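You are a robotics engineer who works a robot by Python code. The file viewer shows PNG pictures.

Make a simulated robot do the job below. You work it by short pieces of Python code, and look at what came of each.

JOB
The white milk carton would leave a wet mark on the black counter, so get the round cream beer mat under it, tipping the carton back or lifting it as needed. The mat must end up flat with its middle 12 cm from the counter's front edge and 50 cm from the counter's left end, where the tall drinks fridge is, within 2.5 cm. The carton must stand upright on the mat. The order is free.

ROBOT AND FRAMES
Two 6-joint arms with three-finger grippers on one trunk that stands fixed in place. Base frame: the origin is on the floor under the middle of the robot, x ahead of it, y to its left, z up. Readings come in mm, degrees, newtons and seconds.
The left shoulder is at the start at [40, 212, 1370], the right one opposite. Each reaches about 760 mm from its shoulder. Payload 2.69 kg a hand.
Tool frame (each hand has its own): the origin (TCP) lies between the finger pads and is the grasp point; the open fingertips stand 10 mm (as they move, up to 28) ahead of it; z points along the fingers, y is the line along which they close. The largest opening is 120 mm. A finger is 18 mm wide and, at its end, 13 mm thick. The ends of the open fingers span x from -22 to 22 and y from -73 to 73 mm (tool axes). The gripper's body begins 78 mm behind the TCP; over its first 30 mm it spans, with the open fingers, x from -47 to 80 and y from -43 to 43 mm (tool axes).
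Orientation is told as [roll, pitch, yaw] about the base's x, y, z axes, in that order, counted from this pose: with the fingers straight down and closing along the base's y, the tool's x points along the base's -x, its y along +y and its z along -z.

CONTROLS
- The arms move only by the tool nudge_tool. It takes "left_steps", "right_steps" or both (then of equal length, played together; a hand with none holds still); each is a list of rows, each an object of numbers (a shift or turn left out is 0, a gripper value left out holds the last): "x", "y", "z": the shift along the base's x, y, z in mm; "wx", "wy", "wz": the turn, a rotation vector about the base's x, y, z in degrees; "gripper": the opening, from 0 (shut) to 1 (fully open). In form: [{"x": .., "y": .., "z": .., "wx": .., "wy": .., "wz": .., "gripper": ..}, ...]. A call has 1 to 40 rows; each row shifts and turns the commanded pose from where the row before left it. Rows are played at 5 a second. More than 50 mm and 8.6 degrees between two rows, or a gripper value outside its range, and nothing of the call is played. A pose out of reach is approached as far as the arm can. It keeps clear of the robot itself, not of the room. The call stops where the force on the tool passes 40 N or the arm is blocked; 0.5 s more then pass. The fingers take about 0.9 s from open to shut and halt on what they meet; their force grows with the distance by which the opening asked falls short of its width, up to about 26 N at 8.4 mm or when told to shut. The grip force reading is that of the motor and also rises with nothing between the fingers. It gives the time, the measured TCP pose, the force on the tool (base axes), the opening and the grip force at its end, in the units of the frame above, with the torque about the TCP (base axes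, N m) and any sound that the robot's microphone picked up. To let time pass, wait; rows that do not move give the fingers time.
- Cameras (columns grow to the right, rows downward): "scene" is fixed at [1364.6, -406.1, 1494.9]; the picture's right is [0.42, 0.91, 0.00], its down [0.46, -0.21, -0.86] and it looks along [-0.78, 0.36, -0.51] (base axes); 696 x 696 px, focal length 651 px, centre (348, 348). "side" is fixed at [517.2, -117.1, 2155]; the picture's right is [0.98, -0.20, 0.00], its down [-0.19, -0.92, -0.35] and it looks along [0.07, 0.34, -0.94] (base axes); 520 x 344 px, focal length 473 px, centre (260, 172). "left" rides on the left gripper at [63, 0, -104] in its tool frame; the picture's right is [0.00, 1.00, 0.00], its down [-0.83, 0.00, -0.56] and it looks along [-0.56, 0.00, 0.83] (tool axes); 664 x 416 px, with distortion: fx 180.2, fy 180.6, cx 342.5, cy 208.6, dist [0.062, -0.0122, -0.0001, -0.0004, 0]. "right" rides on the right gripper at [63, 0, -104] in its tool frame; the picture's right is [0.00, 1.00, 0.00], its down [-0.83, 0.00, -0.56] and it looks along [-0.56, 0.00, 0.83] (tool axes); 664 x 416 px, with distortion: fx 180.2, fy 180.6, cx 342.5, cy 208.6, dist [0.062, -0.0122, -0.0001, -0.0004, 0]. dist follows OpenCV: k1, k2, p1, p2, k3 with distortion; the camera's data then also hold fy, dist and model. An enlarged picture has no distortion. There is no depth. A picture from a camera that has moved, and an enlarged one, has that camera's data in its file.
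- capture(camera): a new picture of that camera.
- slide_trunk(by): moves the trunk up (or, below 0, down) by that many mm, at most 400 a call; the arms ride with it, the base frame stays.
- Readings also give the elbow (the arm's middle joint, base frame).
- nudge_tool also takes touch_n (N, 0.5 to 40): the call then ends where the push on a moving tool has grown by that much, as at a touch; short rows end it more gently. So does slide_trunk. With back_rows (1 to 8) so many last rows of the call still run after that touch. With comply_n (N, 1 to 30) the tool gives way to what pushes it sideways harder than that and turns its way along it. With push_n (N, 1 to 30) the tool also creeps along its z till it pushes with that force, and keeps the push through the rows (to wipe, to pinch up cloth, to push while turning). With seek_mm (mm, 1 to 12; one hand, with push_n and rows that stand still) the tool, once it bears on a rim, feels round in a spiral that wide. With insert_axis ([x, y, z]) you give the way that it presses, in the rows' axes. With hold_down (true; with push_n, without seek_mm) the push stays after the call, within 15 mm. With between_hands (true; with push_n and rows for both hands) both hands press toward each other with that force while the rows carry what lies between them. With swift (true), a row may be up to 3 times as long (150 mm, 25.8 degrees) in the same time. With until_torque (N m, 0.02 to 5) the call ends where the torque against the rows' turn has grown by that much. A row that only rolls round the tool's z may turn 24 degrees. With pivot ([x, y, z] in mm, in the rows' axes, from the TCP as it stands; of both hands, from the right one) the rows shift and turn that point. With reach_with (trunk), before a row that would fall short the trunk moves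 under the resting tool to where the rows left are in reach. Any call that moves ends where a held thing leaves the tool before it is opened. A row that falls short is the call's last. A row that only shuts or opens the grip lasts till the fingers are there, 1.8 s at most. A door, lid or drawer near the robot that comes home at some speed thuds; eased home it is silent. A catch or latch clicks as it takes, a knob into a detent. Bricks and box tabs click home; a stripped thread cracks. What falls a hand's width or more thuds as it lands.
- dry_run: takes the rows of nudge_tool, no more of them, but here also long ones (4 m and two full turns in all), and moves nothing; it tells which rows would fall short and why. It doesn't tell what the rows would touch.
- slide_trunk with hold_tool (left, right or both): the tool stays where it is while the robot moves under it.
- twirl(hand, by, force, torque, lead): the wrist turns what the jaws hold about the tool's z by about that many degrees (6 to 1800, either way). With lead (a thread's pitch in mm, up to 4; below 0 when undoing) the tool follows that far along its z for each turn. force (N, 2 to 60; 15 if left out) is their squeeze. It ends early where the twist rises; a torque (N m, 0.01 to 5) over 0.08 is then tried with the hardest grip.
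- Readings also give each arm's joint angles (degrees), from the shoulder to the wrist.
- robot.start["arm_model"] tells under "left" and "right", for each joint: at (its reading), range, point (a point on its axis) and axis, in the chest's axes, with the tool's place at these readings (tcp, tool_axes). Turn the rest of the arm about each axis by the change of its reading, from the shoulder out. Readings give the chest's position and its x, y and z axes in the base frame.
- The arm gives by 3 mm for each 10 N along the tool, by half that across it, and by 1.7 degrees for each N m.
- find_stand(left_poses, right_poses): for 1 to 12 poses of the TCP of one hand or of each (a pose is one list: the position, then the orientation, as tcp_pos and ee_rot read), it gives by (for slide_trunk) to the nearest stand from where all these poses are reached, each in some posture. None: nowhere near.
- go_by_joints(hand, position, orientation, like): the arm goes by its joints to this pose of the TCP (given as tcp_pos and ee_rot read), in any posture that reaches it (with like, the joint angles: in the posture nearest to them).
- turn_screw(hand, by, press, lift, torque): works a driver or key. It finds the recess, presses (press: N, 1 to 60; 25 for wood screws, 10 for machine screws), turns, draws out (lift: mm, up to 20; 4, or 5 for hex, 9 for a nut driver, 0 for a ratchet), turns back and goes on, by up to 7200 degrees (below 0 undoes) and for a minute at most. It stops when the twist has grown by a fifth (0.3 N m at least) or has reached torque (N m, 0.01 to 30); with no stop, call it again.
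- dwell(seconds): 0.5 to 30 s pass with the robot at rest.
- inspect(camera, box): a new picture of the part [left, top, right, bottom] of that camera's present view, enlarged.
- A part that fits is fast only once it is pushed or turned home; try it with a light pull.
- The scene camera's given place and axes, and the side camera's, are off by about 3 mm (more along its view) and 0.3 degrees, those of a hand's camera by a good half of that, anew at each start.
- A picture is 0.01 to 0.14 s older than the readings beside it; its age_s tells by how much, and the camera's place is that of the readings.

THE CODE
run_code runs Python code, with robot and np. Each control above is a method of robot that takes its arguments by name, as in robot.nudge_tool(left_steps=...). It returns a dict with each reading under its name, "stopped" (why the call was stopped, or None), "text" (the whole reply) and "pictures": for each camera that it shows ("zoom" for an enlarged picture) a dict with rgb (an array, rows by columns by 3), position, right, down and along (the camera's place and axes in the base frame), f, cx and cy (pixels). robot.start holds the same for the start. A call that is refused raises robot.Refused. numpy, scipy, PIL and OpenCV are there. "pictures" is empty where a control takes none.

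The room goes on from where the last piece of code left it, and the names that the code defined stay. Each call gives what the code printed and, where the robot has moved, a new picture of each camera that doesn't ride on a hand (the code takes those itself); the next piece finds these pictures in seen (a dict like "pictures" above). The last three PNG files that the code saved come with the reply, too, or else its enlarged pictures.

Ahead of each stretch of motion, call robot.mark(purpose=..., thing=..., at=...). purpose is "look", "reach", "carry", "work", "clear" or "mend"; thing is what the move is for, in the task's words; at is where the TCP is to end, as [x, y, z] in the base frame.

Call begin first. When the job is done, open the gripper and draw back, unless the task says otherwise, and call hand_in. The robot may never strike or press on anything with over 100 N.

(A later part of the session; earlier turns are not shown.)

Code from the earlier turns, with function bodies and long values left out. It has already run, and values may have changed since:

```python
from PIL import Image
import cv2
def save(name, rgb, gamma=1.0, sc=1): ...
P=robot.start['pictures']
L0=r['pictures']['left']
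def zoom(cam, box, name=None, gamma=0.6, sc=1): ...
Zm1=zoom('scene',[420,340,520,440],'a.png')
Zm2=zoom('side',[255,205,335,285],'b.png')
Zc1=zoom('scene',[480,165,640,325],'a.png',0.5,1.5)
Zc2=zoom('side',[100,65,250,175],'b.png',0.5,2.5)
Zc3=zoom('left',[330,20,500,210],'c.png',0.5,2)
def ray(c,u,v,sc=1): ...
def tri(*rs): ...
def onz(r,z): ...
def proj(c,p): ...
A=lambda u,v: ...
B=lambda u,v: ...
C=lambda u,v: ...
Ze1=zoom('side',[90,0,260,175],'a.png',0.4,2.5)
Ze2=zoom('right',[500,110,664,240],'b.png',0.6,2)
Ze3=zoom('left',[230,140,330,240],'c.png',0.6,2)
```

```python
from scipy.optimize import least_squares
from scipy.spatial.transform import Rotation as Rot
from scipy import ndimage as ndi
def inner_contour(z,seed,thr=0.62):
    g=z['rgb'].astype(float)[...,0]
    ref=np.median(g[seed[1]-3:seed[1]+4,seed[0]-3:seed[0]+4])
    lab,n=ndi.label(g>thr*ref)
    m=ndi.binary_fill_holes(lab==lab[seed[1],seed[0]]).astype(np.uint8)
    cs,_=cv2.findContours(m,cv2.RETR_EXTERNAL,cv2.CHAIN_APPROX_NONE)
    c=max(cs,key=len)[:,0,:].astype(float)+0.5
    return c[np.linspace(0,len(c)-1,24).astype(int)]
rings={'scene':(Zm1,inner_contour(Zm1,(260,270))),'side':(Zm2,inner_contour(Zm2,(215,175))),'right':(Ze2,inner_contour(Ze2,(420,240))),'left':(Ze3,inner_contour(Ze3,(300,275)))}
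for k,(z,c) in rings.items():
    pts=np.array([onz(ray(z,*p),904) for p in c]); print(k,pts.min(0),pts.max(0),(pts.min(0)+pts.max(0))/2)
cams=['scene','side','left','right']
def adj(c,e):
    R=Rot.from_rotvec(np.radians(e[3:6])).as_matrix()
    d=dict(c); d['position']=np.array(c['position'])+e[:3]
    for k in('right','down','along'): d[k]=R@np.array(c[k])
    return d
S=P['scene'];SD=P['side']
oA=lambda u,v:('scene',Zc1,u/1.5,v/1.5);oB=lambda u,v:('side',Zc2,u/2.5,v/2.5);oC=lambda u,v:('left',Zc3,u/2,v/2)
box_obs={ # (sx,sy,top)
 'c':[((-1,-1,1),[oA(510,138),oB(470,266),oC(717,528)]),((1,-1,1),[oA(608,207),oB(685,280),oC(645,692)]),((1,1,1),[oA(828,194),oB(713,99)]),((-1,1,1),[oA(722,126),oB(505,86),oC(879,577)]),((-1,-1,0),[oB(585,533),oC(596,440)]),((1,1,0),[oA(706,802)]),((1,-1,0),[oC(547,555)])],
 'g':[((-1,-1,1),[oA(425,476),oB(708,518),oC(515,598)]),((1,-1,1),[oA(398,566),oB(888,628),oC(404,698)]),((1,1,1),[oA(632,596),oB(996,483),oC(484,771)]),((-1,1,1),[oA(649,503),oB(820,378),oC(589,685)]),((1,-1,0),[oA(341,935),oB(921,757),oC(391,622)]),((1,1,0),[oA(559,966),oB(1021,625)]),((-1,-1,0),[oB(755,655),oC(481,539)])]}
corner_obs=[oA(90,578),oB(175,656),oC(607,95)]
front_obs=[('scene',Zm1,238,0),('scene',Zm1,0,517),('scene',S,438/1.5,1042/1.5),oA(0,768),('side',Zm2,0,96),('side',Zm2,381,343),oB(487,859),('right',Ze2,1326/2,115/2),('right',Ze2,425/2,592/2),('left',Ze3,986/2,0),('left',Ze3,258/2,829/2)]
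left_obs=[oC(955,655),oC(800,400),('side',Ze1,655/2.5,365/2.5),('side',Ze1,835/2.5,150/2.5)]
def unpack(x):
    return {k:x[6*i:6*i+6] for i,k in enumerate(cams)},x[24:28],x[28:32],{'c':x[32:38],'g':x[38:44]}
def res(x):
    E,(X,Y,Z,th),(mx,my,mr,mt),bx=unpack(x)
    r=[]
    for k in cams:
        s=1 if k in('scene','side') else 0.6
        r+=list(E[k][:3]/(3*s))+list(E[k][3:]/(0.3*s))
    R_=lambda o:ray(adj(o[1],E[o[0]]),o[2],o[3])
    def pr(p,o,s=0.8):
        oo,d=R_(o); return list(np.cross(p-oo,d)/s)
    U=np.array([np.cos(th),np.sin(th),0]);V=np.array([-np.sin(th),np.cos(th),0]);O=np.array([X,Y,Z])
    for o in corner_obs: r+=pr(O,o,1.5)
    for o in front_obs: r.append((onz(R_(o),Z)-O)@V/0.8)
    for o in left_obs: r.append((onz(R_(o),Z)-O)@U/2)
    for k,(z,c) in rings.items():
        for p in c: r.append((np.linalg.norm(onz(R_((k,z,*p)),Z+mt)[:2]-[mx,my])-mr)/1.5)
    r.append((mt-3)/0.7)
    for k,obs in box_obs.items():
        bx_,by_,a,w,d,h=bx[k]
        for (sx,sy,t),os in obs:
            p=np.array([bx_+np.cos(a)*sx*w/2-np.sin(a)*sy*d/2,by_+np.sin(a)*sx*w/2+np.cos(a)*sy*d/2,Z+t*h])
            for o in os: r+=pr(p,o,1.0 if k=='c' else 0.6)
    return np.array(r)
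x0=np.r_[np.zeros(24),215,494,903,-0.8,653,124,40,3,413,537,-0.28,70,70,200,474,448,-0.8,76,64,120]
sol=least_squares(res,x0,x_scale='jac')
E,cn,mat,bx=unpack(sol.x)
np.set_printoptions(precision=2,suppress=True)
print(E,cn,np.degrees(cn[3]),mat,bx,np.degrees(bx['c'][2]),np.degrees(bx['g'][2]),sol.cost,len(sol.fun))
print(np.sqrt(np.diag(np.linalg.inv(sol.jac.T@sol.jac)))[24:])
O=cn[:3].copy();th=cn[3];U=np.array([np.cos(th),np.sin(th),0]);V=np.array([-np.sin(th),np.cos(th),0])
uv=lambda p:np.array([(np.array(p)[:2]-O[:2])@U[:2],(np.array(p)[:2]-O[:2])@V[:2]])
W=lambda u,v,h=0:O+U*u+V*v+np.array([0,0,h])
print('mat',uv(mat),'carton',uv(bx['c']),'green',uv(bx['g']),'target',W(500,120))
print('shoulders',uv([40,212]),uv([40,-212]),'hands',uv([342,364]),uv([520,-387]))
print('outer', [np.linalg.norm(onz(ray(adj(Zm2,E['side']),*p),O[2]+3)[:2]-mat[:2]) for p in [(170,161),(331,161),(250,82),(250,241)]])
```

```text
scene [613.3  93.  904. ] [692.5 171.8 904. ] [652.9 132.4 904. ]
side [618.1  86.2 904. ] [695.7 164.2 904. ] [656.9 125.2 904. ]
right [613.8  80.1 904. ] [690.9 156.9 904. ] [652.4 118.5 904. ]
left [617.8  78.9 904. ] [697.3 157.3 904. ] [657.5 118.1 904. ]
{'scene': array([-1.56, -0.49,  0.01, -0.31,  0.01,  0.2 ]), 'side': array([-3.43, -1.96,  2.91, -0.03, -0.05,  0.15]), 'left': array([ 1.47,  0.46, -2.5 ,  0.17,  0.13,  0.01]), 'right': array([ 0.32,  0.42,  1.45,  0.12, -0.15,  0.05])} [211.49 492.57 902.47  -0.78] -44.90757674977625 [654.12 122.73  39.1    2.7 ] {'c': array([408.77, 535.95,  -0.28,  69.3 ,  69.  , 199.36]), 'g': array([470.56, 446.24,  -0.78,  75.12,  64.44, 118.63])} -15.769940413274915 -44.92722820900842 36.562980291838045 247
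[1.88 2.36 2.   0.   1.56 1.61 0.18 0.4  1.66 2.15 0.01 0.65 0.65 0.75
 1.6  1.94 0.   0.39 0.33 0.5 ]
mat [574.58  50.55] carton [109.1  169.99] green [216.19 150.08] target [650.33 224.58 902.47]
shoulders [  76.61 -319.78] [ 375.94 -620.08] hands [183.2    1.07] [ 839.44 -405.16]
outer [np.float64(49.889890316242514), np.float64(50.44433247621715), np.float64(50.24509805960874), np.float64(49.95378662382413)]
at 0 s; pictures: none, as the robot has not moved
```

```python
AM=robot.start['arm_model']
def fk(hand,q,ch=(0,0,1370)):
    m=AM[hand]; R=np.eye(3); t=np.zeros(3); pts=[]
    for i in range(7):
        p=np.array(m['point'][i]); a=np.array(m['axis'][i]); pts.append(R@p+t)
        if np.linalg.norm(a)<.5: continue
        Ri=Rot.from_rotvec(a/np.linalg.norm(a)*np.radians(q[i]-m['at'][i])).as_matrix()
        t=R@(p-Ri@p)+t; R=R@Ri
    return R@np.array(m['tcp'])+t+ch, R@np.array(m['tool_axes']).T, np.array(pts)+ch
IDX=[0,1,3,4,5,6]
def ik1(hand,p,R,q0,ch=(0,0,1370)):
    rg=np.array(AM[hand]['range'])[IDX]
    def f(x):
        q=np.zeros(7);q[IDX]=x;pp,RR,_=fk(hand,q,ch)
        return np.r_[pp-p,200*Rot.from_matrix(RR@R.T).as_rotvec()]
    s=least_squares(f,np.clip(np.array(q0,float)[IDX],rg[:,0]+.01,rg[:,1]-.01),bounds=(rg[:,0],rg[:,1]),max_nfev=60)
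    q=np.zeros(7);q[IDX]=s.x
    return q,np.linalg.norm(s.fun)
def ikall(hand,p,R,ch=(0,0,1370),n=20):
    rg=np.array(AM[hand]['range']);rs=np.random.RandomState(0);out=[]
    for i in range(n):
        q,e=ik1(hand,p,R,rs.uniform(rg[:,0],rg[:,1]),ch)
        if e<1 and not any(np.abs(q-o).max()<3 for o in out): out.append(q)
    return out
R0=np.diag([-1.,1,-1])
def ori(az,tilt,roll=0):
    return Rot.from_euler('z',az,degrees=True).as_matrix()@Rot.from_euler('y',-tilt,degrees=True).as_matrix()@R0@Rot.from_euler('z',roll,degrees=True).as_matrix()
rpy=lambda R:Rot.from_matrix(R@R0.T).as_euler('xyz',degrees=True)
fromrpy=lambda e:Rot.from_euler('xyz',e,degrees=True).as_matrix()@R0
np.set_printoptions(precision=1,suppress=True)
def show(name,hand,p,R,cz):
    ss=ikall(hand,np.array(p,float),R,(0,0,cz),12)
    print(name,cz,'none' if not ss else '')
    for q in ss:
        pts=fk(hand,q,(0,0,cz))[2]; print('   ',q,'elbow uv',uv(pts[3]),round(pts[3][2]),'wrist',uv(pts[5]),round(pts[5][2]))
for cz in (1370,1270,1200):
    show('mat0','left',[654,123,940],ori(0,38),cz)
    show('mat1','left',[650,225,940],ori(0,38),cz)
    show('grasp','left',[409,536,1060],ori(74.2,55),cz)
    show('place','left',[650,225,1063],ori(45,55),cz)
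# fridge door, handle, camera housing
e=E['side']
print('cam housing',[onz(ray(adj(Ze1,e),57,430,2.5),z) for z in (1430,1460)])
print('handle',[uv(tri(ray(adj(Ze1,e),a,b,2.5),ray(adj(S,E['scene']),c,d,1.5))[0]) for a,b,c,d in[(140,730,704,330),(220,820,698,405)]],tri(ray(adj(Ze1,e),140,730,2.5),ray(adj(S,E['scene']),704,330,1.5)))
def onu(r,u=0):
    o,d=r; return o+d*(u-(o-O)@U)/(d@U)
for p in [(475,115),(568,0),(492,138),(465,175)]:
    q=onu(ray(adj(Zc3,E['left']),*p,2)); print('door',uv(q),q[2])
```

```text
mat0 1370 none
mat1 1370 none
grasp 1370 
    [ 13.5  30.7   0.   96.2 -21.5 -91.1  67.5] elbow uv [  31.8 -153.4] 1131 wrist [197.1  12.5] 1186
place 1370 
    [ 55.3 -12.9   0.   30.7 -58.5 -60.8  71.8] elbow uv [ 300.3 -189.3] 1230 wrist [499.2 -60.5] 1189
mat0 1270 
    [ 50.8 -10.7   0.   46.4 -12.1 -60.    8.5] elbow uv [ 285.3 -188.7] 1109 wrist [478.2 -45.1] 1114
mat1 1270 
    [ 47.6   1.6   0.   54.    1.8 -63.6  -1.1] elbow uv [ 236.9 -148.1] 1093 wrist [403.4  24.3] 1114
grasp 1270 
    [  22.4   37.     0.   107.1  -15.7 -107.2   58.3] elbow uv [  32.9 -113.9] 1064 wrist [197.1  12.5] 1186
    [ -51.6  142.9    0.   107.1 -123.5   62.3  -30. ] elbow uv [ 93.8 -53.2] 1394 wrist [197.   12.4] 1186
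place 1270 
    [ 56.4 -14.4   0.   52.3 -51.9 -74.9  52.5] elbow uv [ 306.2 -193.7] 1136 wrist [499.2 -60.4] 1189
mat0 1200 
    [ 53.7 -11.5   0.   57.2 -11.5 -73.5   6.5] elbow uv [ 293.3 -186.3] 1053 wrist [478.2 -45.1] 1114
mat1 1200 
    [ 51.3   1.8   0.   63.4   1.8 -76.8  -0.8] elbow uv [ 244.3 -139.8] 1039 wrist [403.4  24.3] 1114
grasp 1200 
    [ -37.6  140.8    0.   109.9 -117.1   65.8  -42.9] elbow uv [ 59.6 -75.4] 1363 wrist [197.   12.4] 1186
place 1200 
    [ 62.9 -14.8   0.   56.2 -49.9 -82.4  45.5] elbow uv [ 316.8 -185.9] 1095 wrist [499.2 -60.4] 1189
cam housing [array([ 246.3,  374.3, 1430. ]), array([ 257.3,  354. , 1460. ])]
handle [array([-76. , -74.8]), array([-74.4, -75.2])] (array([104.9, 493.2, 949.4]), array([1.5, 1.5]))
door [  0.  -38.1] 617.8309326009921
door [ -0. -40.] 929.1622954308048
door [ -0.  -18.7] 620.0041339523951
door [-0.  -9.8] 409.7240861004733
at 0 s; pictures: none, as the robot has not moved
```

```python
Zf1=zoom('scene',[320,0,560,240],'a.png',0.5,1.5)
Zf2=zoom('scene',[20,0,200,180],'b.png',0.5,1.5)
Zf3=zoom('side',[0,0,180,230],'c.png',0.5,2.5)
for z in (Zf1,Zf2,Zf3): print(z['rgb'].shape,{a:b for a,b in z.items() if a in('f','cx','cy')})
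print(robot.dry_run(left_steps=[{'x':290,'y':-240,'z':-250,'wy':-38}])['text'])
```

```text
(696, 696, 3) {'f': 1887.4, 'cx': 81.2, 'cy': 1009.2}
(696, 696, 3) {'f': 2516.5, 'cx': 1268.3, 'cy': 1345.6}
(344, 520, 3) {'f': 706.8, 'cx': 388.9, 'cy': 257.3}
left hand would fall short: row 1 (row 1: joint 2 at its end (1 is at the shoulder); short by 442.0 mm and 37.0 degrees; another posture of the arm reaches the last pose; with reach_with the robot looks for a place from which the rows are in reach)
at 0 s; pictures: scene, side, a.png, b.png, c.png
```

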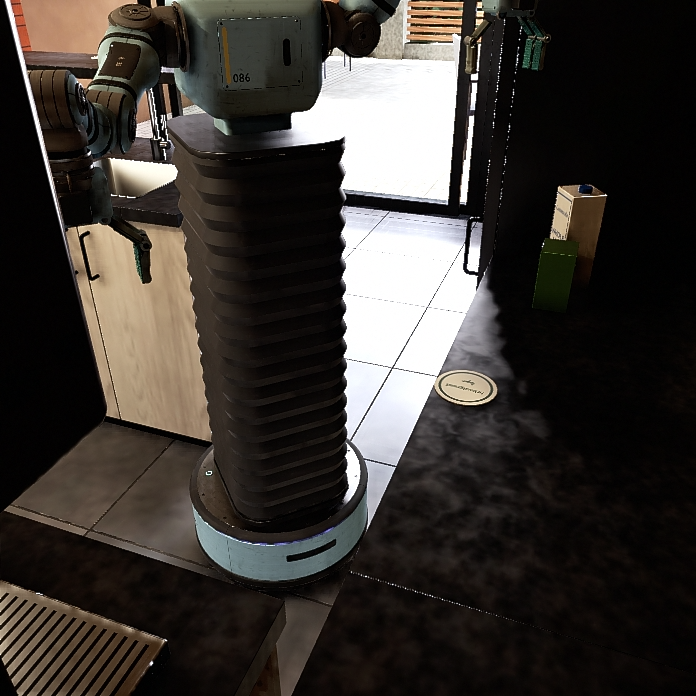

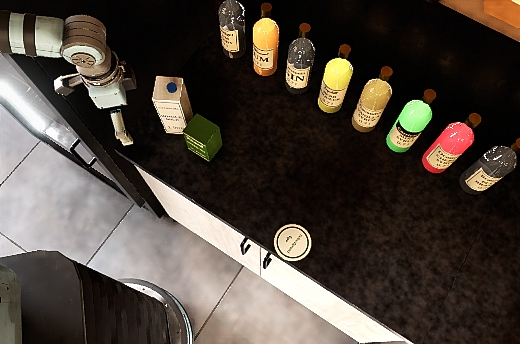

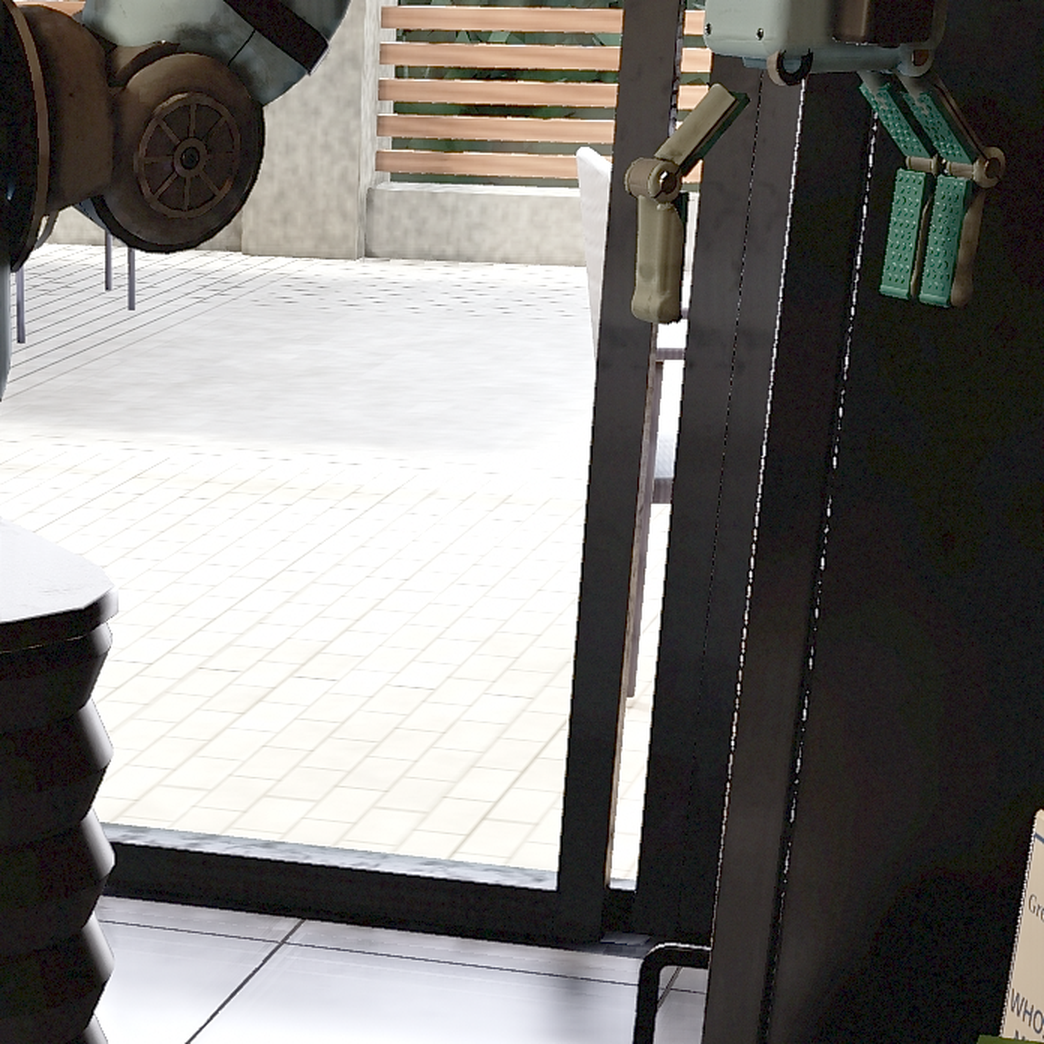

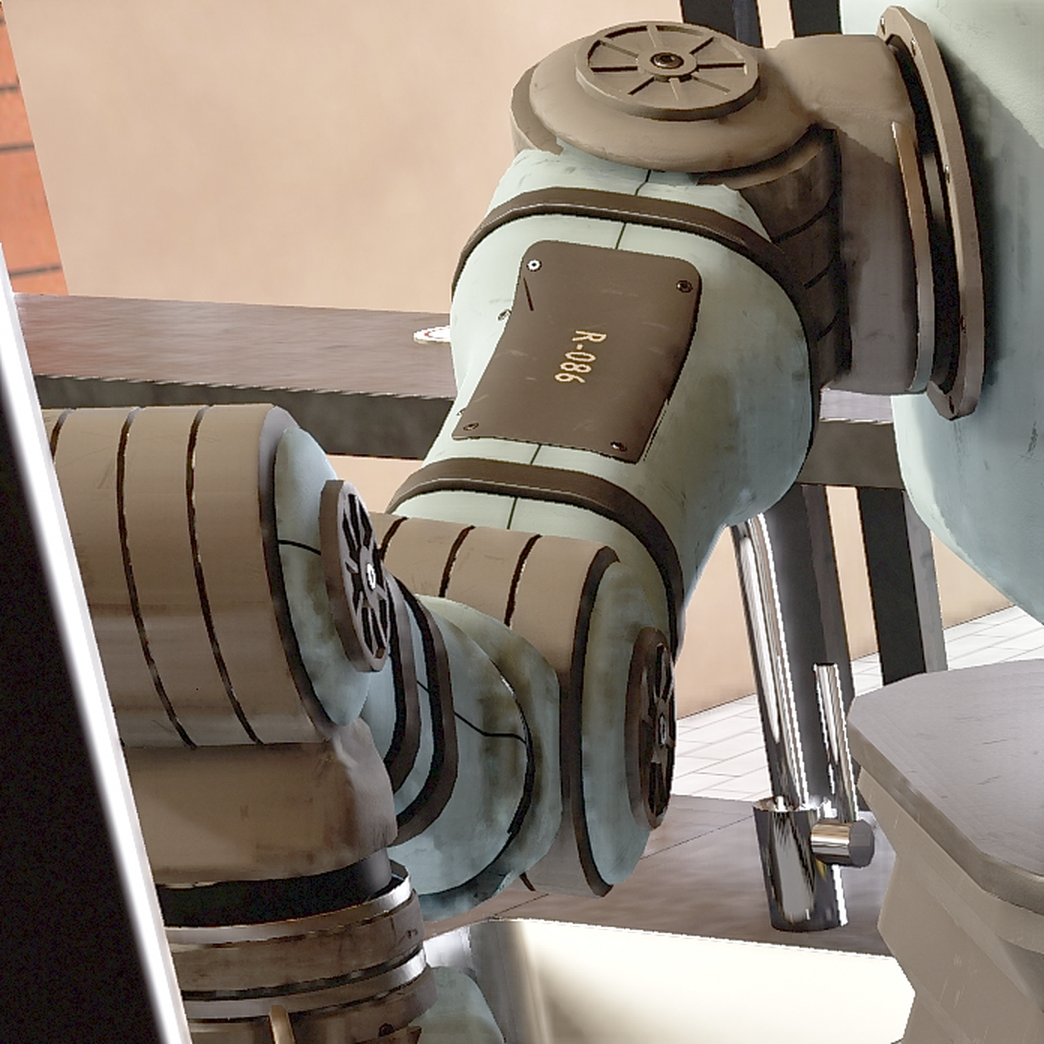

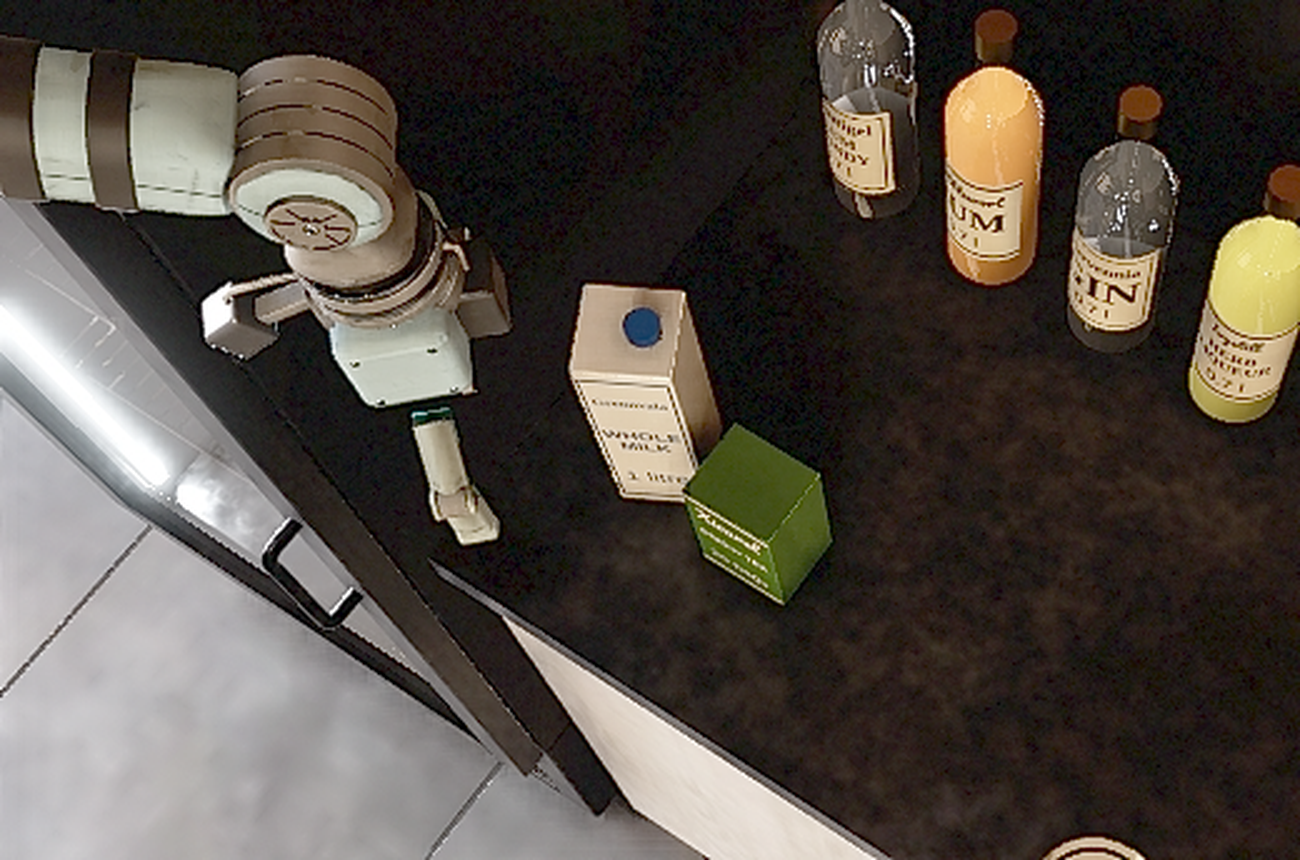

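```python
cS=lambda z:adj(z,E['scene']); cD=lambda z:adj(z,E['side'])
for p in [(803,80),(703,1040),(875,120),(765,1040),(762,70),(700,750),(645,1000)]:
    q=onu(ray(cS(Zf1),*p,1.5)); print('door scene',p,uv(q),q[2].round())
for p in [(530,775),(30,203),(543,752),(130,212)]:
    q=onu(ray(cD(Zf3),*p,2.5)); print('door side',p,uv(q),q[2].round())
m=AM['right'];ch=np.array([-0.3,-0.9,1369.9])
for i,px in ((3,(663,728)),(5,(372,576)),(1,(667,61))):
    p=np.array(m['point'][i])+ch;a=np.array(m['axis'][i])
    q,e_=tri((p,a),ray(cS(Zf2),*px,1.5)); print(i,(q-p)@a,e_,proj(cS(Zf2),p)*1.5)
def dist_axis(r,p,a):
    n=np.cross(r[1],a); return (r[0]-p)@n/np.linalg.norm(n)
def sil(i,px,m=m,c=None,sc=1.5):
    p=np.array(m['point'][i])+ch;a=np.array(m['axis'][i])
    if i==2: a=np.array(m['point'][2])-m['point'][1];a=a/np.linalg.norm(a);p=np.array(m['point'][1])+ch
    r=ray(c or cS(Zf2),*px,sc);q,_=tri((p,a),r); return round(dist_axis(r,p,a),1),round((q-p)@a,1)
print('elbow r',sil(3,(610,547)),sil(3,(603,897)),sil(3,(400,517)),sil(3,(660,630)),sil(3,(650,828)))
print('wrist r',sil(5,(275,405)),sil(5,(60,408)))
print('upper',[sil(2,p) for p in [(453,290),(455,400),(390,505),(683,600),(725,525),(812,430),(790,270)]])
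print('fore',[sil(4,p,AM['left'],cD(Zf3),2.5) for p in [(5,36),(5,196),(110,52),(110,208),(220,68),(220,213)]])
print('start elbow',robot.start['left_elbow'],robot.start['right_elbow'])
# right-hand surroundings
cR=adj(P['right'],E['right'])
print('other counter edge',[uv(onz(ray(cR,*p,2),902)) for p in [(10,5),(755,540),(480,455),(675,575)]])
print('cup',uv(onz(ray(cR,395,390,2),902)))
```

```text
door scene (803, 80) [ -0. -32.] 1394.0
door scene (703, 1040) [ -0.  -31.1] 934.0
door scene (875, 120) [-0.  2.] 1378.0
door scene (765, 1040) [-0.   1.4] 938.0
door scene (762, 70) [ -0.  -50.8] 1397.0
door scene (700, 750) [ -0.  -48.1] 1088.0
door scene (645, 1000) [ -0. -64.] 952.0
door side (530, 775) [  0.  -47.8] 437.0
door side (30, 203) [  0.  -55.7] 1439.0
door side (543, 752) [ -0.  -22.7] 447.0
door side (130, 212) [ -0.  -19.7] 1388.0
3 -43.87127228995427 [1.6 1.6] [485.9 719.5]
5 -34.7112835163425 [1.4 1.4] [189.6 597.5]
1 -55.36540288260571 [1. 1.] [690.4 241.7]
elbow r (np.float64(45.4), np.float64(-30.2)) (np.float64(-40.4), np.float64(-30.1)) (np.float64(46.0), np.float64(20.8)) (np.float64(27.0), np.float64(-42.7)) (np.float64(-21.8), np.float64(-41.3))
wrist r (np.float64(33.9), np.float64(-22.4)) (np.float64(34.4), np.float64(16.8))
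upper [(np.float64(55.3), np.float64(87.1)), (np.float64(44.6), np.float64(134.7)), (np.float64(50.0), np.float64(193.9)), (np.float64(-27.6), np.float64(175.4)), (np.float64(-32.5), np.float64(133.6)), (np.float64(-48.3), np.float64(71.8)), (np.float64(-29.6), np.float64(-8.4))]
fore [(np.float64(31.6), np.float64(-47.3)), (np.float64(-28.2), np.float64(-46.9)), (np.float64(30.9), np.float64(-83.6)), (np.float64(-28.5), np.float64(-83.9)), (np.float64(30.3), np.float64(-123.1)), (np.float64(-25.9), np.float64(-124.1))]
start elbow [108.4, 375.2, 1604.5] [301.3, -316.0, 1286.2]
other counter edge [array([1039.3, -807.2]), array([1036.4,  -62.1]), array([1169.7, -420.3]), array([1179.9,  -84.4])]
cup [1148.7 -524.2]
at 0 s; pictures: none, as the robot has not moved
```

```python
Zg1=zoom('side',[0,60,130,190],'a.png',0.7,2.5)
Zg2=zoom('scene',[60,70,160,170],None)
im=cv2.resize((255*(Zg2['rgb']/255.)**0.5).astype(np.uint8),None,fx=1.5,fy=1.5,interpolation=cv2.INTER_CUBIC)
pp=[tuple((proj(cS(Zg2),np.array(m['point'][i])+ch)*1.5).astype(int)) for i in (2,3,4,5)]
for a,b in zip(pp,pp[1:]): cv2.line(im,a,b,(255,0,0),1)
for a in pp: cv2.circle(im,a,5,(255,255,0),1)
Image.fromarray(im).save('b.png')
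Zg3=zoom('left',[355,0,445,80],'c.png',0.5,2)
for z in (Zg1,Zg2,Zg3): print(z['rgb'].shape,{a:b for a,b in z.items() if a in('f','cx','cy')})
print(uv(adj(Zg3,E['left'])['position']))
```

```text
(344, 520, 3) {'f': 1250.5, 'cx': 688.0, 'cy': 296.4}
(696, 696, 3) {'f': 4529.7, 'cx': 2004.5, 'cy': 1934.9}
(415, 664, 3) {'f': 1016.7, 'cx': 20.3, 'cy': 1111.0}
[140.7 -41.9]
at 0 s; pictures: a.png, b.png, c.png
```

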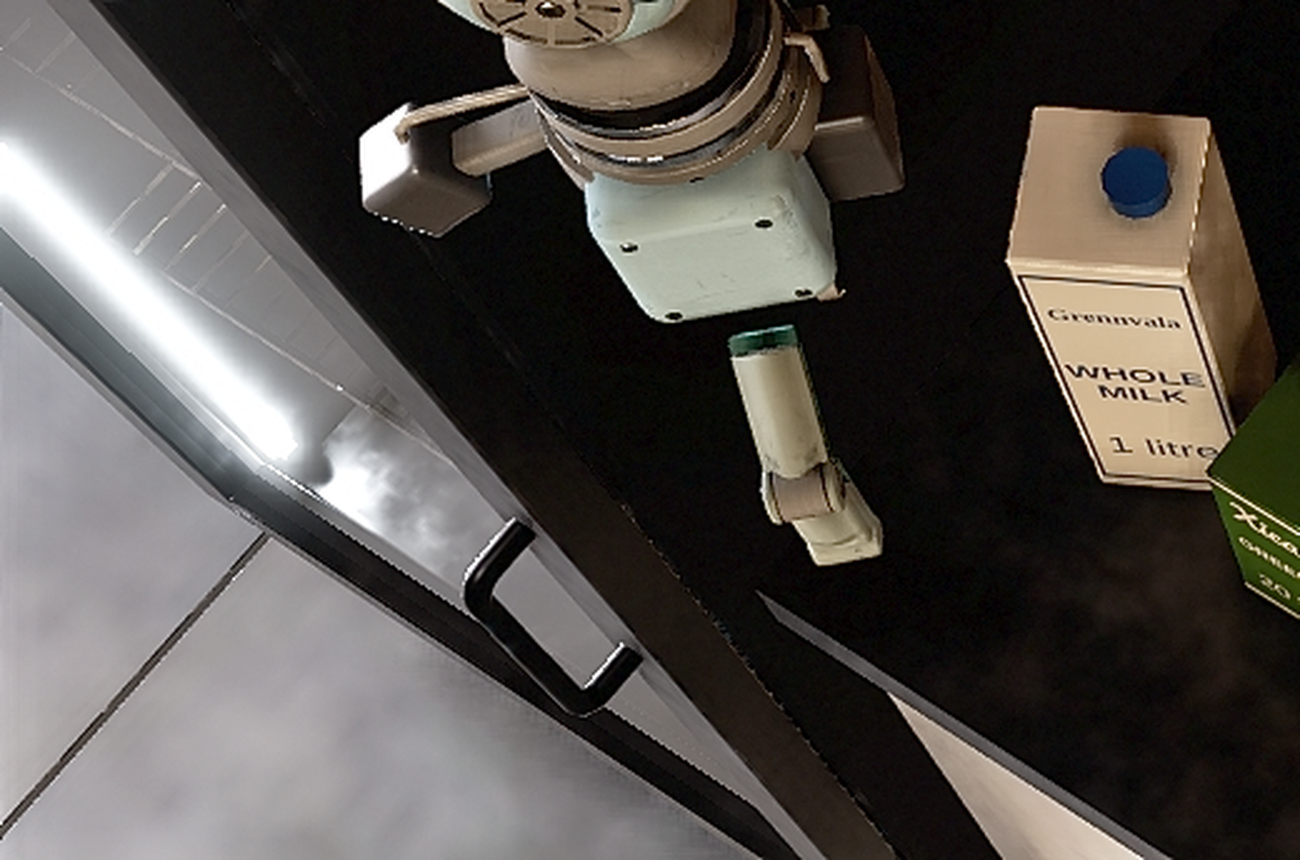

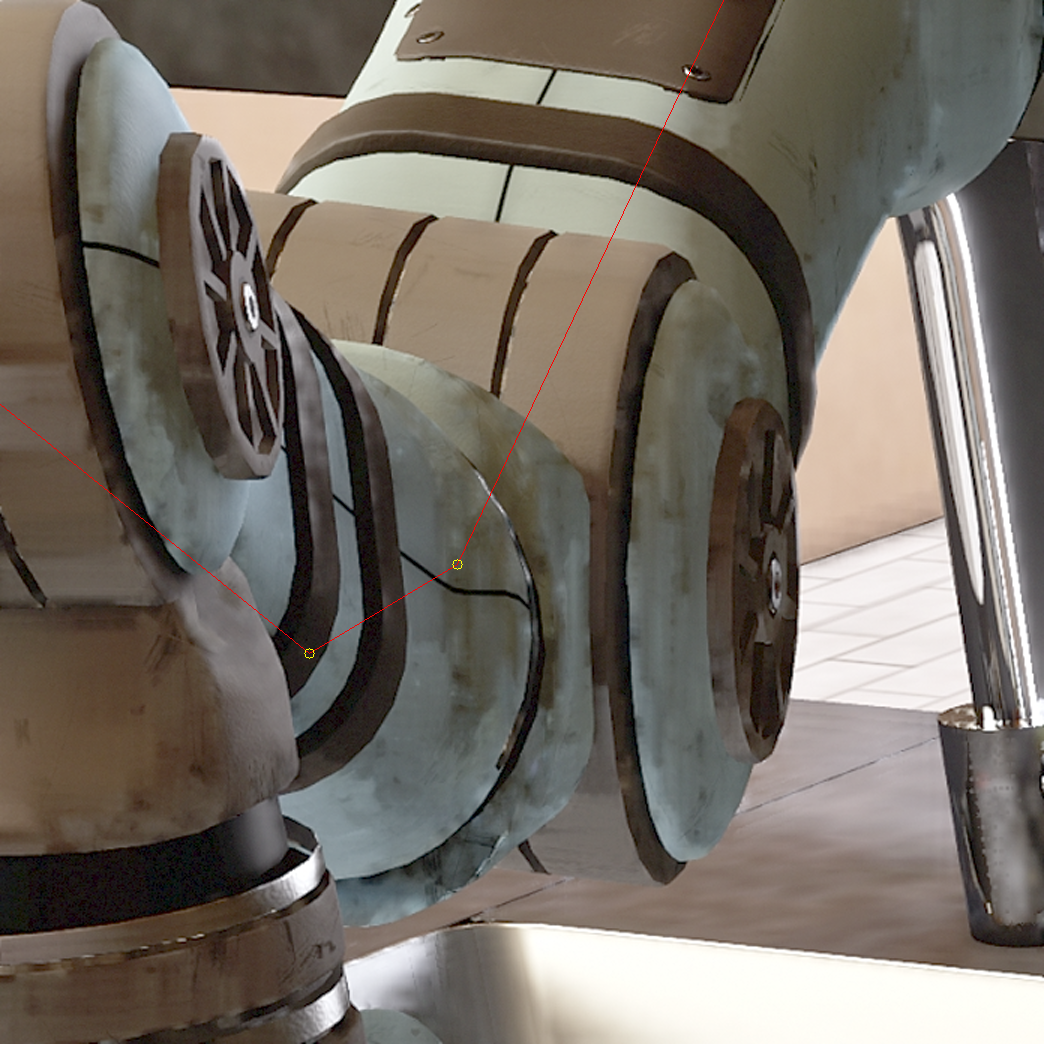

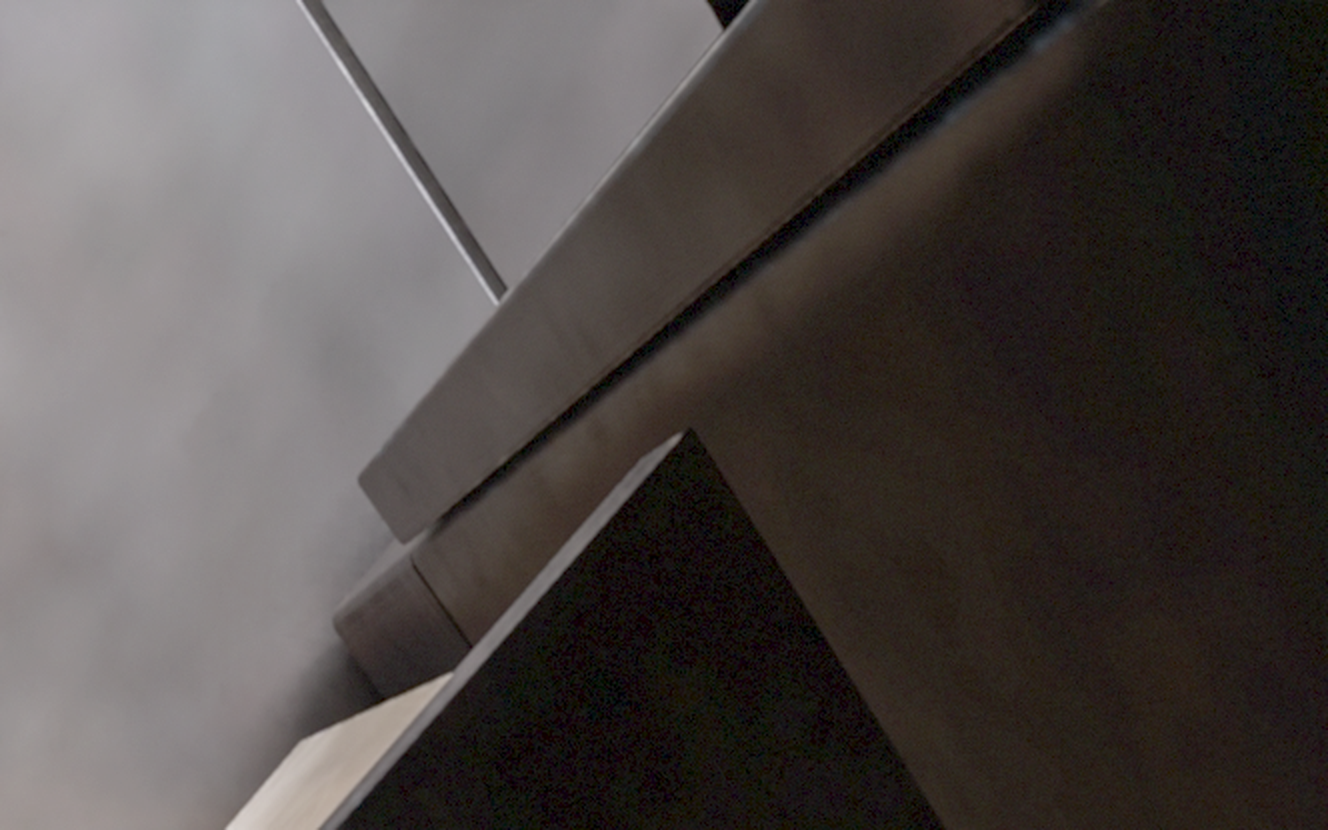

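```python
def hline(r):
    o,d=r; o2=uv(o); d2=np.array([d@U,d@V]); d2/=np.linalg.norm(d2); n=np.array([-d2[1],d2[0]]); return n,n@o2
cL=lambda z:adj(z,E['left'])
def vtri(rs):
    L=[hline(r) for r in rs];A_=np.array([l[0] for l in L]);b_=np.array([l[1] for l in L]);x=np.linalg.lstsq(A_,b_,rcond=None)[0];return x,A_@x-b_
print('door front edge',vtri([ray(cS(Zf1),803,80,1.5),ray(cS(Zf1),703,1040,1.5),ray(cD(Zg1),88,0,2.5),ray(cD(Zg1),828,858,2.5),ray(cL(Zg3),362,482,2),ray(cL(Zg3),760,3,2)]))
print('door back edge',vtri([ray(cS(Zf1),873,120,1.5),ray(cS(Zf1),758,1040,1.5),ray(cD(Zg1),240,8,2.5),ray(cD(Zg1),890,850,2.5),ray(cL(Zg3),403,543,2),ray(cL(Zg3),1040,3,2)]))
print('counter corner',tri(ray(cD(Zg1),757,592,2.5),ray(cL(Zg3),690,429,2),ray(cS(Zc1),90,578,1.5)),O)
for q in ([0,90,0,143,90,-70,0],[0,115,0,143,90,-70,0]):
    pts=fk('left',q,ch)[2];print([uv(p) for p in pts[3:6]])
CZ=O[2]
for cz in (1320,1290,1270):
  for t in (60,70):
    q=np.array([22,37,0,107,-15,-100,58.])
    for nm,p,az in (('pre',W(109+60,170-105,170),74),('grasp',W(109,170,158),74),('lift',W(115,150,300),72),('over',W(250,130,300),62),('place',W(500,120,161),45),('place30',W(500,120,161),25)):
        q,e_=ik1('left',p,ori(az,t),q,(0,0,cz));print(cz,t,nm,q,round(e_,1))
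  for t in (35,40):
    q,e_=ik1('left',np.array([651,123,941.]),ori(-5,t),[50,-10,0,46,-12,-60,8],(0,0,cz));print(cz,t,'mat',q,round(e_,1))
```

```text
door front edge (array([-56.2, -39. ]), array([-1. , -0.2, -1.7,  0.8,  2. ,  0.1]))
door back edge (array([-55.6,  -7.5]), array([ 1.9, -1.6,  1.6, -0.8, -1.3,  0.2]))
counter corner (array([210.9, 493.2, 900.9]), array([1.6, 1. , 0.7])) [211.5 492.6 902.5]
[array([-110.5,  -93.6]), array([-30.9, -76.9]), array([129.9, -99.8])]
[array([ -91.1, -113.1]), array([-14.4, -93.5]), array([ 137.8, -107.7])]
1320 60 pre [  12.5    6.9    0.   120.1  -51.1 -102.2   47.9] 0.0
1320 60 grasp [ 15.   31.8   0.  103.  -25.  -96.   63.4] 0.0
1320 60 lift [  30.2   36.2    0.   117.2  -23.1 -115.    44.9] 10.3
1320 60 over [  40.7    6.7    0.   110.4  -45.3 -105.7   27.7] 0.0
1320 60 place [ 51.8 -14.8   0.   45.5 -60.7 -65.4  63.6] 0.0
1320 60 place30 [ 39.5  -9.9   0.   71.  -37.3 -57.6  31.8] 0.0
1320 70 pre [  8.1   2.2   0.  116.9 -62.6 -90.   52.5] 0.0
1320 70 grasp [ 11.8  27.1   0.  101.1 -38.9 -88.   66.1] 0.0
1320 70 lift [  25.4   33.4    0.   120.1  -32.5 -109.1   44.1] 0.0
1320 70 over [ 34.4   3.3   0.  112.1 -53.  -93.4  30. ] 0.0
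1320 70 place [ 48.8 -15.9   0.   42.8 -75.5 -60.   74.5] 0.0
1320 70 place30 [ 34.7 -10.9   0.   71.1 -48.3 -45.8  40. ] 0.0
1320 35 mat [ 55.3  -8.7   0.   27.5  -7.  -48.1   3.6] 0.0
1320 40 mat [ 48.3  -8.9   0.   38.7  -7.6 -47.4   2.6] 0.0
1290 60 pre [  16.5    7.4    0.   123.3  -51.9 -106.5   42. ] 0.0
1290 60 grasp [  17.8   33.8    0.   106.3  -23.2 -100.7   60.3] 0.0
1290 60 lift [  35.1   34.6    0.   116.2  -27.  -115.    39.5] 19.4
1290 60 over [  45.6    6.7    0.   110.2  -46.2 -108.6   23.8] 0.0
1290 60 place [ 52.7 -15.2   0.   50.9 -58.8 -69.   58. ] 0.0
1290 60 place30 [ 41.5 -10.2   0.   74.6 -35.9 -62.4  28.4] 0.0
1290 70 pre [ 11.3   2.4   0.  120.9 -62.6 -93.3  46.1] 0.0
1290 70 grasp [ 13.9  29.1   0.  105.2 -36.8 -92.4  62. ] 0.0
1290 70 lift [  30.8   33.9    0.   120.8  -32.3 -112.3   39.1] 0.0
1290 70 over [ 39.1   3.4   0.  112.7 -53.3 -96.4  25.5] 0.0
1290 70 place [ 48.7 -16.6   0.   50.  -72.3 -62.4  66.9] 0.0
1290 70 place30 [ 36.1 -11.4   0.   75.7 -45.  -50.2  34.5] 0.0
1290 35 mat [ 52.9  -9.1   0.   39.6  -6.8 -57.8   2.3] 0.0
1290 40 mat [ 47.3  -9.3   0.   47.8  -7.3 -55.5   1.5] 0.0
1270 60 pre [  19.5    7.7    0.   125.   -52.7 -109.2   38. ] 0.0
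1270 60 grasp [  19.9   34.9    0.   108.   -22.2 -103.7   58.1] 0.0
1270 60 lift [  38.9   33.     0.   115.1  -30.2 -115.    35.4] 24.3
1270 60 over [  49.1    6.6    0.   109.6  -47.  -110.3   21.2] 0.0
1270 60 place [ 53.7 -15.5   0.   53.6 -57.8 -71.3  54.9] 0.0
1270 60 place30 [ 43.1 -10.4   0.   76.6 -35.1 -65.4  26.4] 0.0
1270 70 pre [ 13.8   2.5   0.  123.1 -62.7 -95.4  41.7] 0.0
1270 70 grasp [ 15.7  30.3   0.  107.6 -35.5 -95.3  59.3] 0.0
1270 70 lift [  34.7   33.9    0.   120.8  -32.6 -114.    35.5] 0.0
1270 70 over [ 42.4   3.4   0.  112.8 -53.5 -98.3  22.7] 0.0
1270 70 place [ 49.3 -17.    0.   53.5 -70.6 -64.1  62.6] 0.0
1270 70 place30 [ 37.4 -11.7   0.   78.2 -43.3 -53.2  31.4] 0.0
1270 35 mat [ 52.7  -9.3   0.   44.7  -6.7 -62.8   1.8] 0.0
1270 40 mat [ 47.5  -9.6   0.   52.3  -7.2 -60.1   1. ] 0.0
at 0 s; pictures: none, as the robot has not moved
```

```python
from scipy.spatial.transform import Slerp
from scipy.interpolate import PchipInterpolator, CubicSpline
def rows_from(poses,p0,R0_,grips=None):
    rows=[];p=np.array(p0,float);R=R0_
    for i,(pn,Rn) in enumerate(poses):
        d=pn-p;w=np.degrees(Rot.from_matrix(Rn@R.T).as_rotvec())
        row=dict(x=float(d[0]),y=float(d[1]),z=float(d[2]),wx=float(w[0]),wy=float(w[1]),wz=float(w[2]))
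        if grips is not None and grips[i] is not None: row['gripper']=float(grips[i])
        rows.append(row);p=pn;R=Rn
    return rows
def fridge_d(p):
    a=uv(p);du=a[0]+56;dv=-39-a[1]
    return np.hypot(max(du,0),max(dv,0)) if (du>0 or dv>0) else max(du,dv)
def clear(q,chp):
    _,_,pts=fk('left',q,chp);el,j5,wr=pts[3],pts[4],pts[5];f=(wr-j5)/np.linalg.norm(wr-j5)
    ax=np.cross(el-pts[1],f);ax/=np.linalg.norm(ax);n=np.cross(ax,f)
    c1=min(fridge_d(el+s*32*ax+44*(np.cos(t)*f+np.sin(t)*n)) for s in(-1,1) for t in np.linspace(0,6.28,48))
    c2=min(fridge_d(j5+f*s)-r for s,r in[(-16,33),(0,31),(30,32),(60,32),(100,31),(160,45)])
    return round(c1,1),round(c2,1)
ch2=np.array([-0.3,-0.9,1269.9])
qs=np.array(robot.start['left_joint angles'])
kn=PchipInterpolator([0,.5,1],[[-9.9,146.5,101],[1,137,130],[2,114,142.5]])
poses=[];q=qs.copy();N=10
for i in range(1,N+1):
    s=i/N;qq=qs.copy();qq[[0,1,3]]=kn(s);w=fk('left',qq,ch2)[2][5];R=ori(-5*s,25*s);p=w+220.4*R[:,2]
    q0=q.copy();q0[[0,1,3]]=kn(s);q,e_=ik1('left',p,R,q0,ch2);poses.append((p,R));print(p,uv(p),q,round(e_,1),clear(q,ch2))
qA=q.copy()
p_s=np.array(robot.start['left_tcp_pos'])-[0,0,100]
rowsA=rows_from(poses,p_s,fromrpy(robot.start['left_ee_rot']))
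print(robot.dry_run(left_steps=rowsA)['text'])
for J2 in (55,40,25):
    qq=qA.copy();qq[[0,1,3]]=[-3,J2,143];w=fk('left',qq,ch2)[2][5];R=ori(-5,40);p=w+220.4*R[:,2]
    qq[4:]=[20,-90,40]
    qB,e_=ik1('left',p,R,qq,ch2);print('B',p,uv(p),qB,e_)
    for s in np.linspace(0,1,7):
        q=qA+(qB-qA)*s;print('    ',q,fk('left',q,ch2)[0],clear(q,ch2))
```

```text
[ 334.4  349.3 1219.2] [188.2 -14.7] [ -6.8 145.6   0.  108.2 142.4 -65.9  10.6] 0.0 (np.float64(83.8), np.float64(91.8))
[ 326.3  338.6 1208.7] [190. -28.] [ -4.  144.1   0.  114.9 138.8 -61.4  15.3] 0.0 (np.float64(82.1), np.float64(88.6))
[ 319.3  330.  1197.9] [191.1 -39. ] [ -1.6 142.    0.  120.8 134.3 -57.6  20.3] 0.0 (np.float64(79.2), np.float64(84.5))
[ 314.7  323.4 1187.2] [192.6 -46.9] [  0.1 139.6   0.  125.9 128.9 -54.5  25.6] 0.0 (np.float64(75.1), np.float64(79.6))
[ 313.5  318.7 1176.5] [195.  -51.1] [  1.  137.    0.  130.  122.8 -51.9  30.9] 0.0 (np.float64(69.3), np.float64(73.8))
[ 314.3  315.7 1165.6] [197.7 -52.7] [  1.3 133.9   0.  133.4 115.8 -50.2  36.4] 0.0 (np.float64(61.8), np.float64(66.2))
[ 315.2  313.7 1154.8] [199.7 -53.4] [  1.6 129.9   0.  136.5 108.  -49.8  42.2] 0.0 (np.float64(52.8), np.float64(56.7))
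[ 317.   312.6 1144.5] [201.8 -52.9] [  1.8 125.1   0.  139.2 100.  -50.8  47.4] 0.0 (np.float64(42.9), np.float64(46.2))
[ 320.3  312.4 1134.9] [204.3 -50.9] [  1.9 119.8   0.  141.2  92.5 -53.   51.4] 0.0 (np.float64(32.9), np.float64(35.5))
[ 325.5  313.  1126.1] [207.5 -46.6] [  2.  114.1   0.  142.5  85.9 -55.8  53.8] 0.0 (np.float64(23.9), np.float64(25.4))
every row is in reach
B [ 370.4  296.2 1022.9] [251.1 -26.9] [ -3.   55.    0.  143.   39.5 -83.7  36.9] 2.752588678920826e-13
     [  2.  114.1   0.  142.5  85.9 -55.8  53.8] [ 325.5  313.  1126.1] (np.float64(23.9), np.float64(25.4))
     [  1.1 104.2   0.  142.6  78.1 -60.5  51. ] [ 335.   313.5 1108.2] (np.float64(12.9), np.float64(11.1))
     [  0.3  94.4   0.  142.7  70.4 -65.1  48.2] [ 344.7  312.3 1090.6] (np.float64(9.6), np.float64(4.2))
     [ -0.5  84.5   0.  142.7  62.7 -69.8  45.3] [ 353.9  309.7 1073.3] (np.float64(9.6), np.float64(4.7))
     [ -1.3  74.7   0.  142.8  54.9 -74.4  42.5] [ 361.7  306.1 1056.4] (np.float64(13.8), np.float64(12.6))
     [ -2.2  64.8   0.  142.9  47.2 -79.   39.7] [ 367.5  301.6 1039.6] (np.float64(25.7), np.float64(28.0))
     [ -3.   55.    0.  143.   39.5 -83.7  36.9] [ 370.4  296.2 1022.9] (np.float64(44.8), np.float64(50.5))
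B [ 369.2  275.3 1000. ] [265.1 -42.6] [ -3.   40.    0.  143.   30.9 -90.6  27.1] 3.4985326564734063e-13
     [  2.  114.1   0.  142.5  85.9 -55.8  53.8] [ 325.5  313.  1126.1] (np.float64(23.9), np.float64(25.4))
     [  1.1 101.7   0.  142.6  76.7 -61.6  49.3] [ 336.8  312.4 1104.2] (np.float64(11.4), np.float64(8.7))
     [  0.3  89.4   0.  142.7  67.5 -67.4  44.9] [ 348.3  309.  1082.6] (np.float64(10.6), np.float64(3.5))
     [ -0.5  77.    0.  142.7  58.4 -73.2  40.5] [ 358.6  303.4 1061.6] (np.float64(11.7), np.float64(9.7))
     [ -1.3  64.7   0.  142.8  49.2 -79.   36. ] [ 366.4  296.  1041. ] (np.float64(24.8), np.float64(27.6))
     [ -2.2  52.3   0.  142.9  40.1 -84.8  31.6] [ 370.3  286.8 1020.5] (np.float64(48.9), np.float64(56.7))
     [ -3.   40.    0.  143.   30.9 -90.6  27.1] [ 369.2  275.3 1000. ] (np.float64(83.2), np.float64(95.6))
B [368.3 249.  983.3] [283.  -61.8] [ -3.   25.    0.  143.   21.2 -95.9  16.4] 2.0245871359887998e-13
     [  2.  114.1   0.  142.5  85.9 -55.8  53.8] [ 325.5  313.  1126.1] (np.float64(23.9), np.float64(25.4))
     [  1.1  99.2   0.  142.6  75.1 -62.5  47.5] [ 339.6  310.6 1100.7] (np.float64(10.3), np.float64(6.8))
     [  0.3  84.4   0.  142.7  64.3 -69.2  41.3] [ 353.7  304.3 1076.1] (np.float64(9.6), np.float64(4.5))
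     [ -0.5  69.5   0.  142.7  53.5 -75.8  35.1] [ 365.6  295.1 1052.3] (np.float64(17.8), np.float64(18.8))
     [ -1.3  54.7   0.  142.8  42.8 -82.5  28.8] [ 373.2  283.3 1029.2] (np.float64(42.2), np.float64(49.8))
     [ -2.2  39.9   0.  142.9  32.  -89.2  22.6] [ 374.6  268.5 1006.2] (np.float64(81.5), np.float64(95.4))
     [ -3.   25.    0.  143.   21.2 -95.9  16.4] [368.3 249.  983.3] (np.float64(140.9), np.float64(152.4))
at 0 s; pictures: scene, side
```

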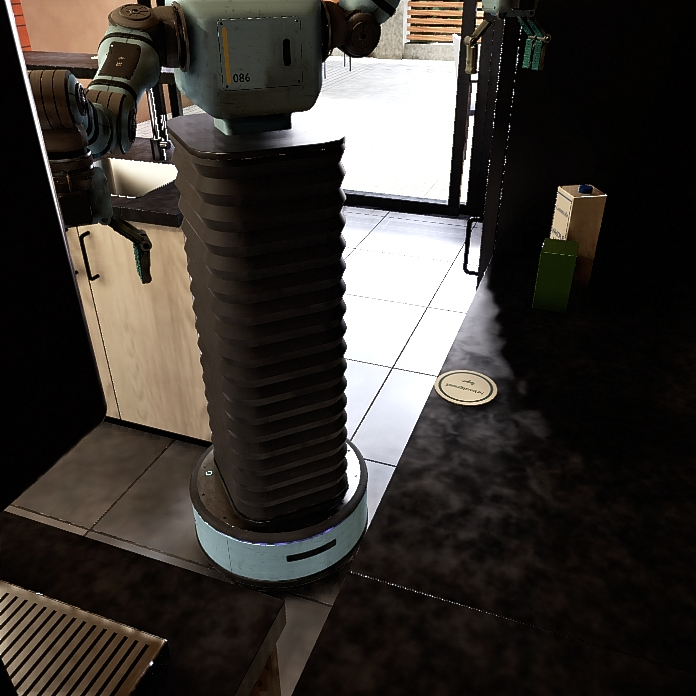

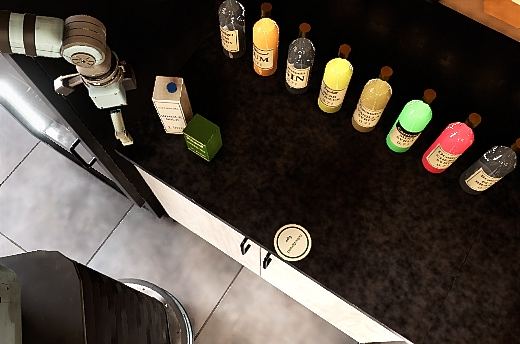

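```python
def brief(r,h='left'):
    print('stopped:',r['stopped'],'| t',r['clock'],'| tcp',r[h+'_tcp_pos'],r[h+'_ee_rot'],'| F',r[h+'_wrist_force'],r[h+'_wrist_torque'],'| gap',r[h+'_finger_gap'],r[h+'_finger_force'],'| q',r[h+'_joint angles'],'| elbow',r[h+'_elbow'],'| chest',r['chest position'])
robot.mark(purpose='reach',thing='round cream beer mat',at=[652,123,940])
r=robot.slide_trunk(by=-100);brief(r)
rowsA=rows_from(poses,p_s,fromrpy(robot.start['left_ee_rot']),grips=[max(0,1-(i+1)/8) for i in range(N)])
d=robot.dry_run(left_steps=rowsA)['text'];print(d)
if 'every row' in d and r['stopped'] is None:
    r=robot.nudge_tool(left_steps=rowsA);brief(r)
q=np.array(r['left_joint angles']);chp=np.array(r['chest position'])
print(fk('left',q,chp)[0],fk('left',q,chp)[2][3],clear(q,chp))
Zh1=zoom('scene',[420,0,540,120],'a.png',0.5,1.5)
Zh2=zoom('side',[0,20,150,170],'b.png',0.6,2.5)
```

```text
stopped: None | t 1.8 | tcp [342.2, 363.7, 1230.6] [0.0, 0.0, 0.0] | F [-0.3, 0.1, 0.3] [0.01, 0.0, -0.01] | gap 119.9 0.0 | q [-9.9, 146.5, 0.0, 101.0, 144.9, -70.9, 6.4] | elbow [109.6, 373.7, 1508.6] | chest [1.8, 0.1, 1271.2]
every row is in reach
stopped: None | t 4.2 | tcp [328.0, 313.5, 1127.3] [0.0, -25.2, -5.0] | F [0.4, 0.1, -0.2] [-0.03, 0.0, -0.05] | gap 0.0 21.2 | q [1.5, 114.9, 0.0, 142.7, 85.4, -54.8, 54.5] | elbow [63.0, 475.4, 1395.3] | chest [1.0, 0.2, 1271.0]
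[ 327.6  312.8 1127.4] [  65.2  478.1 1395.3] (np.float64(22.8), np.float64(25.3))
at 4 s; pictures: scene, side, a.png, b.png
```

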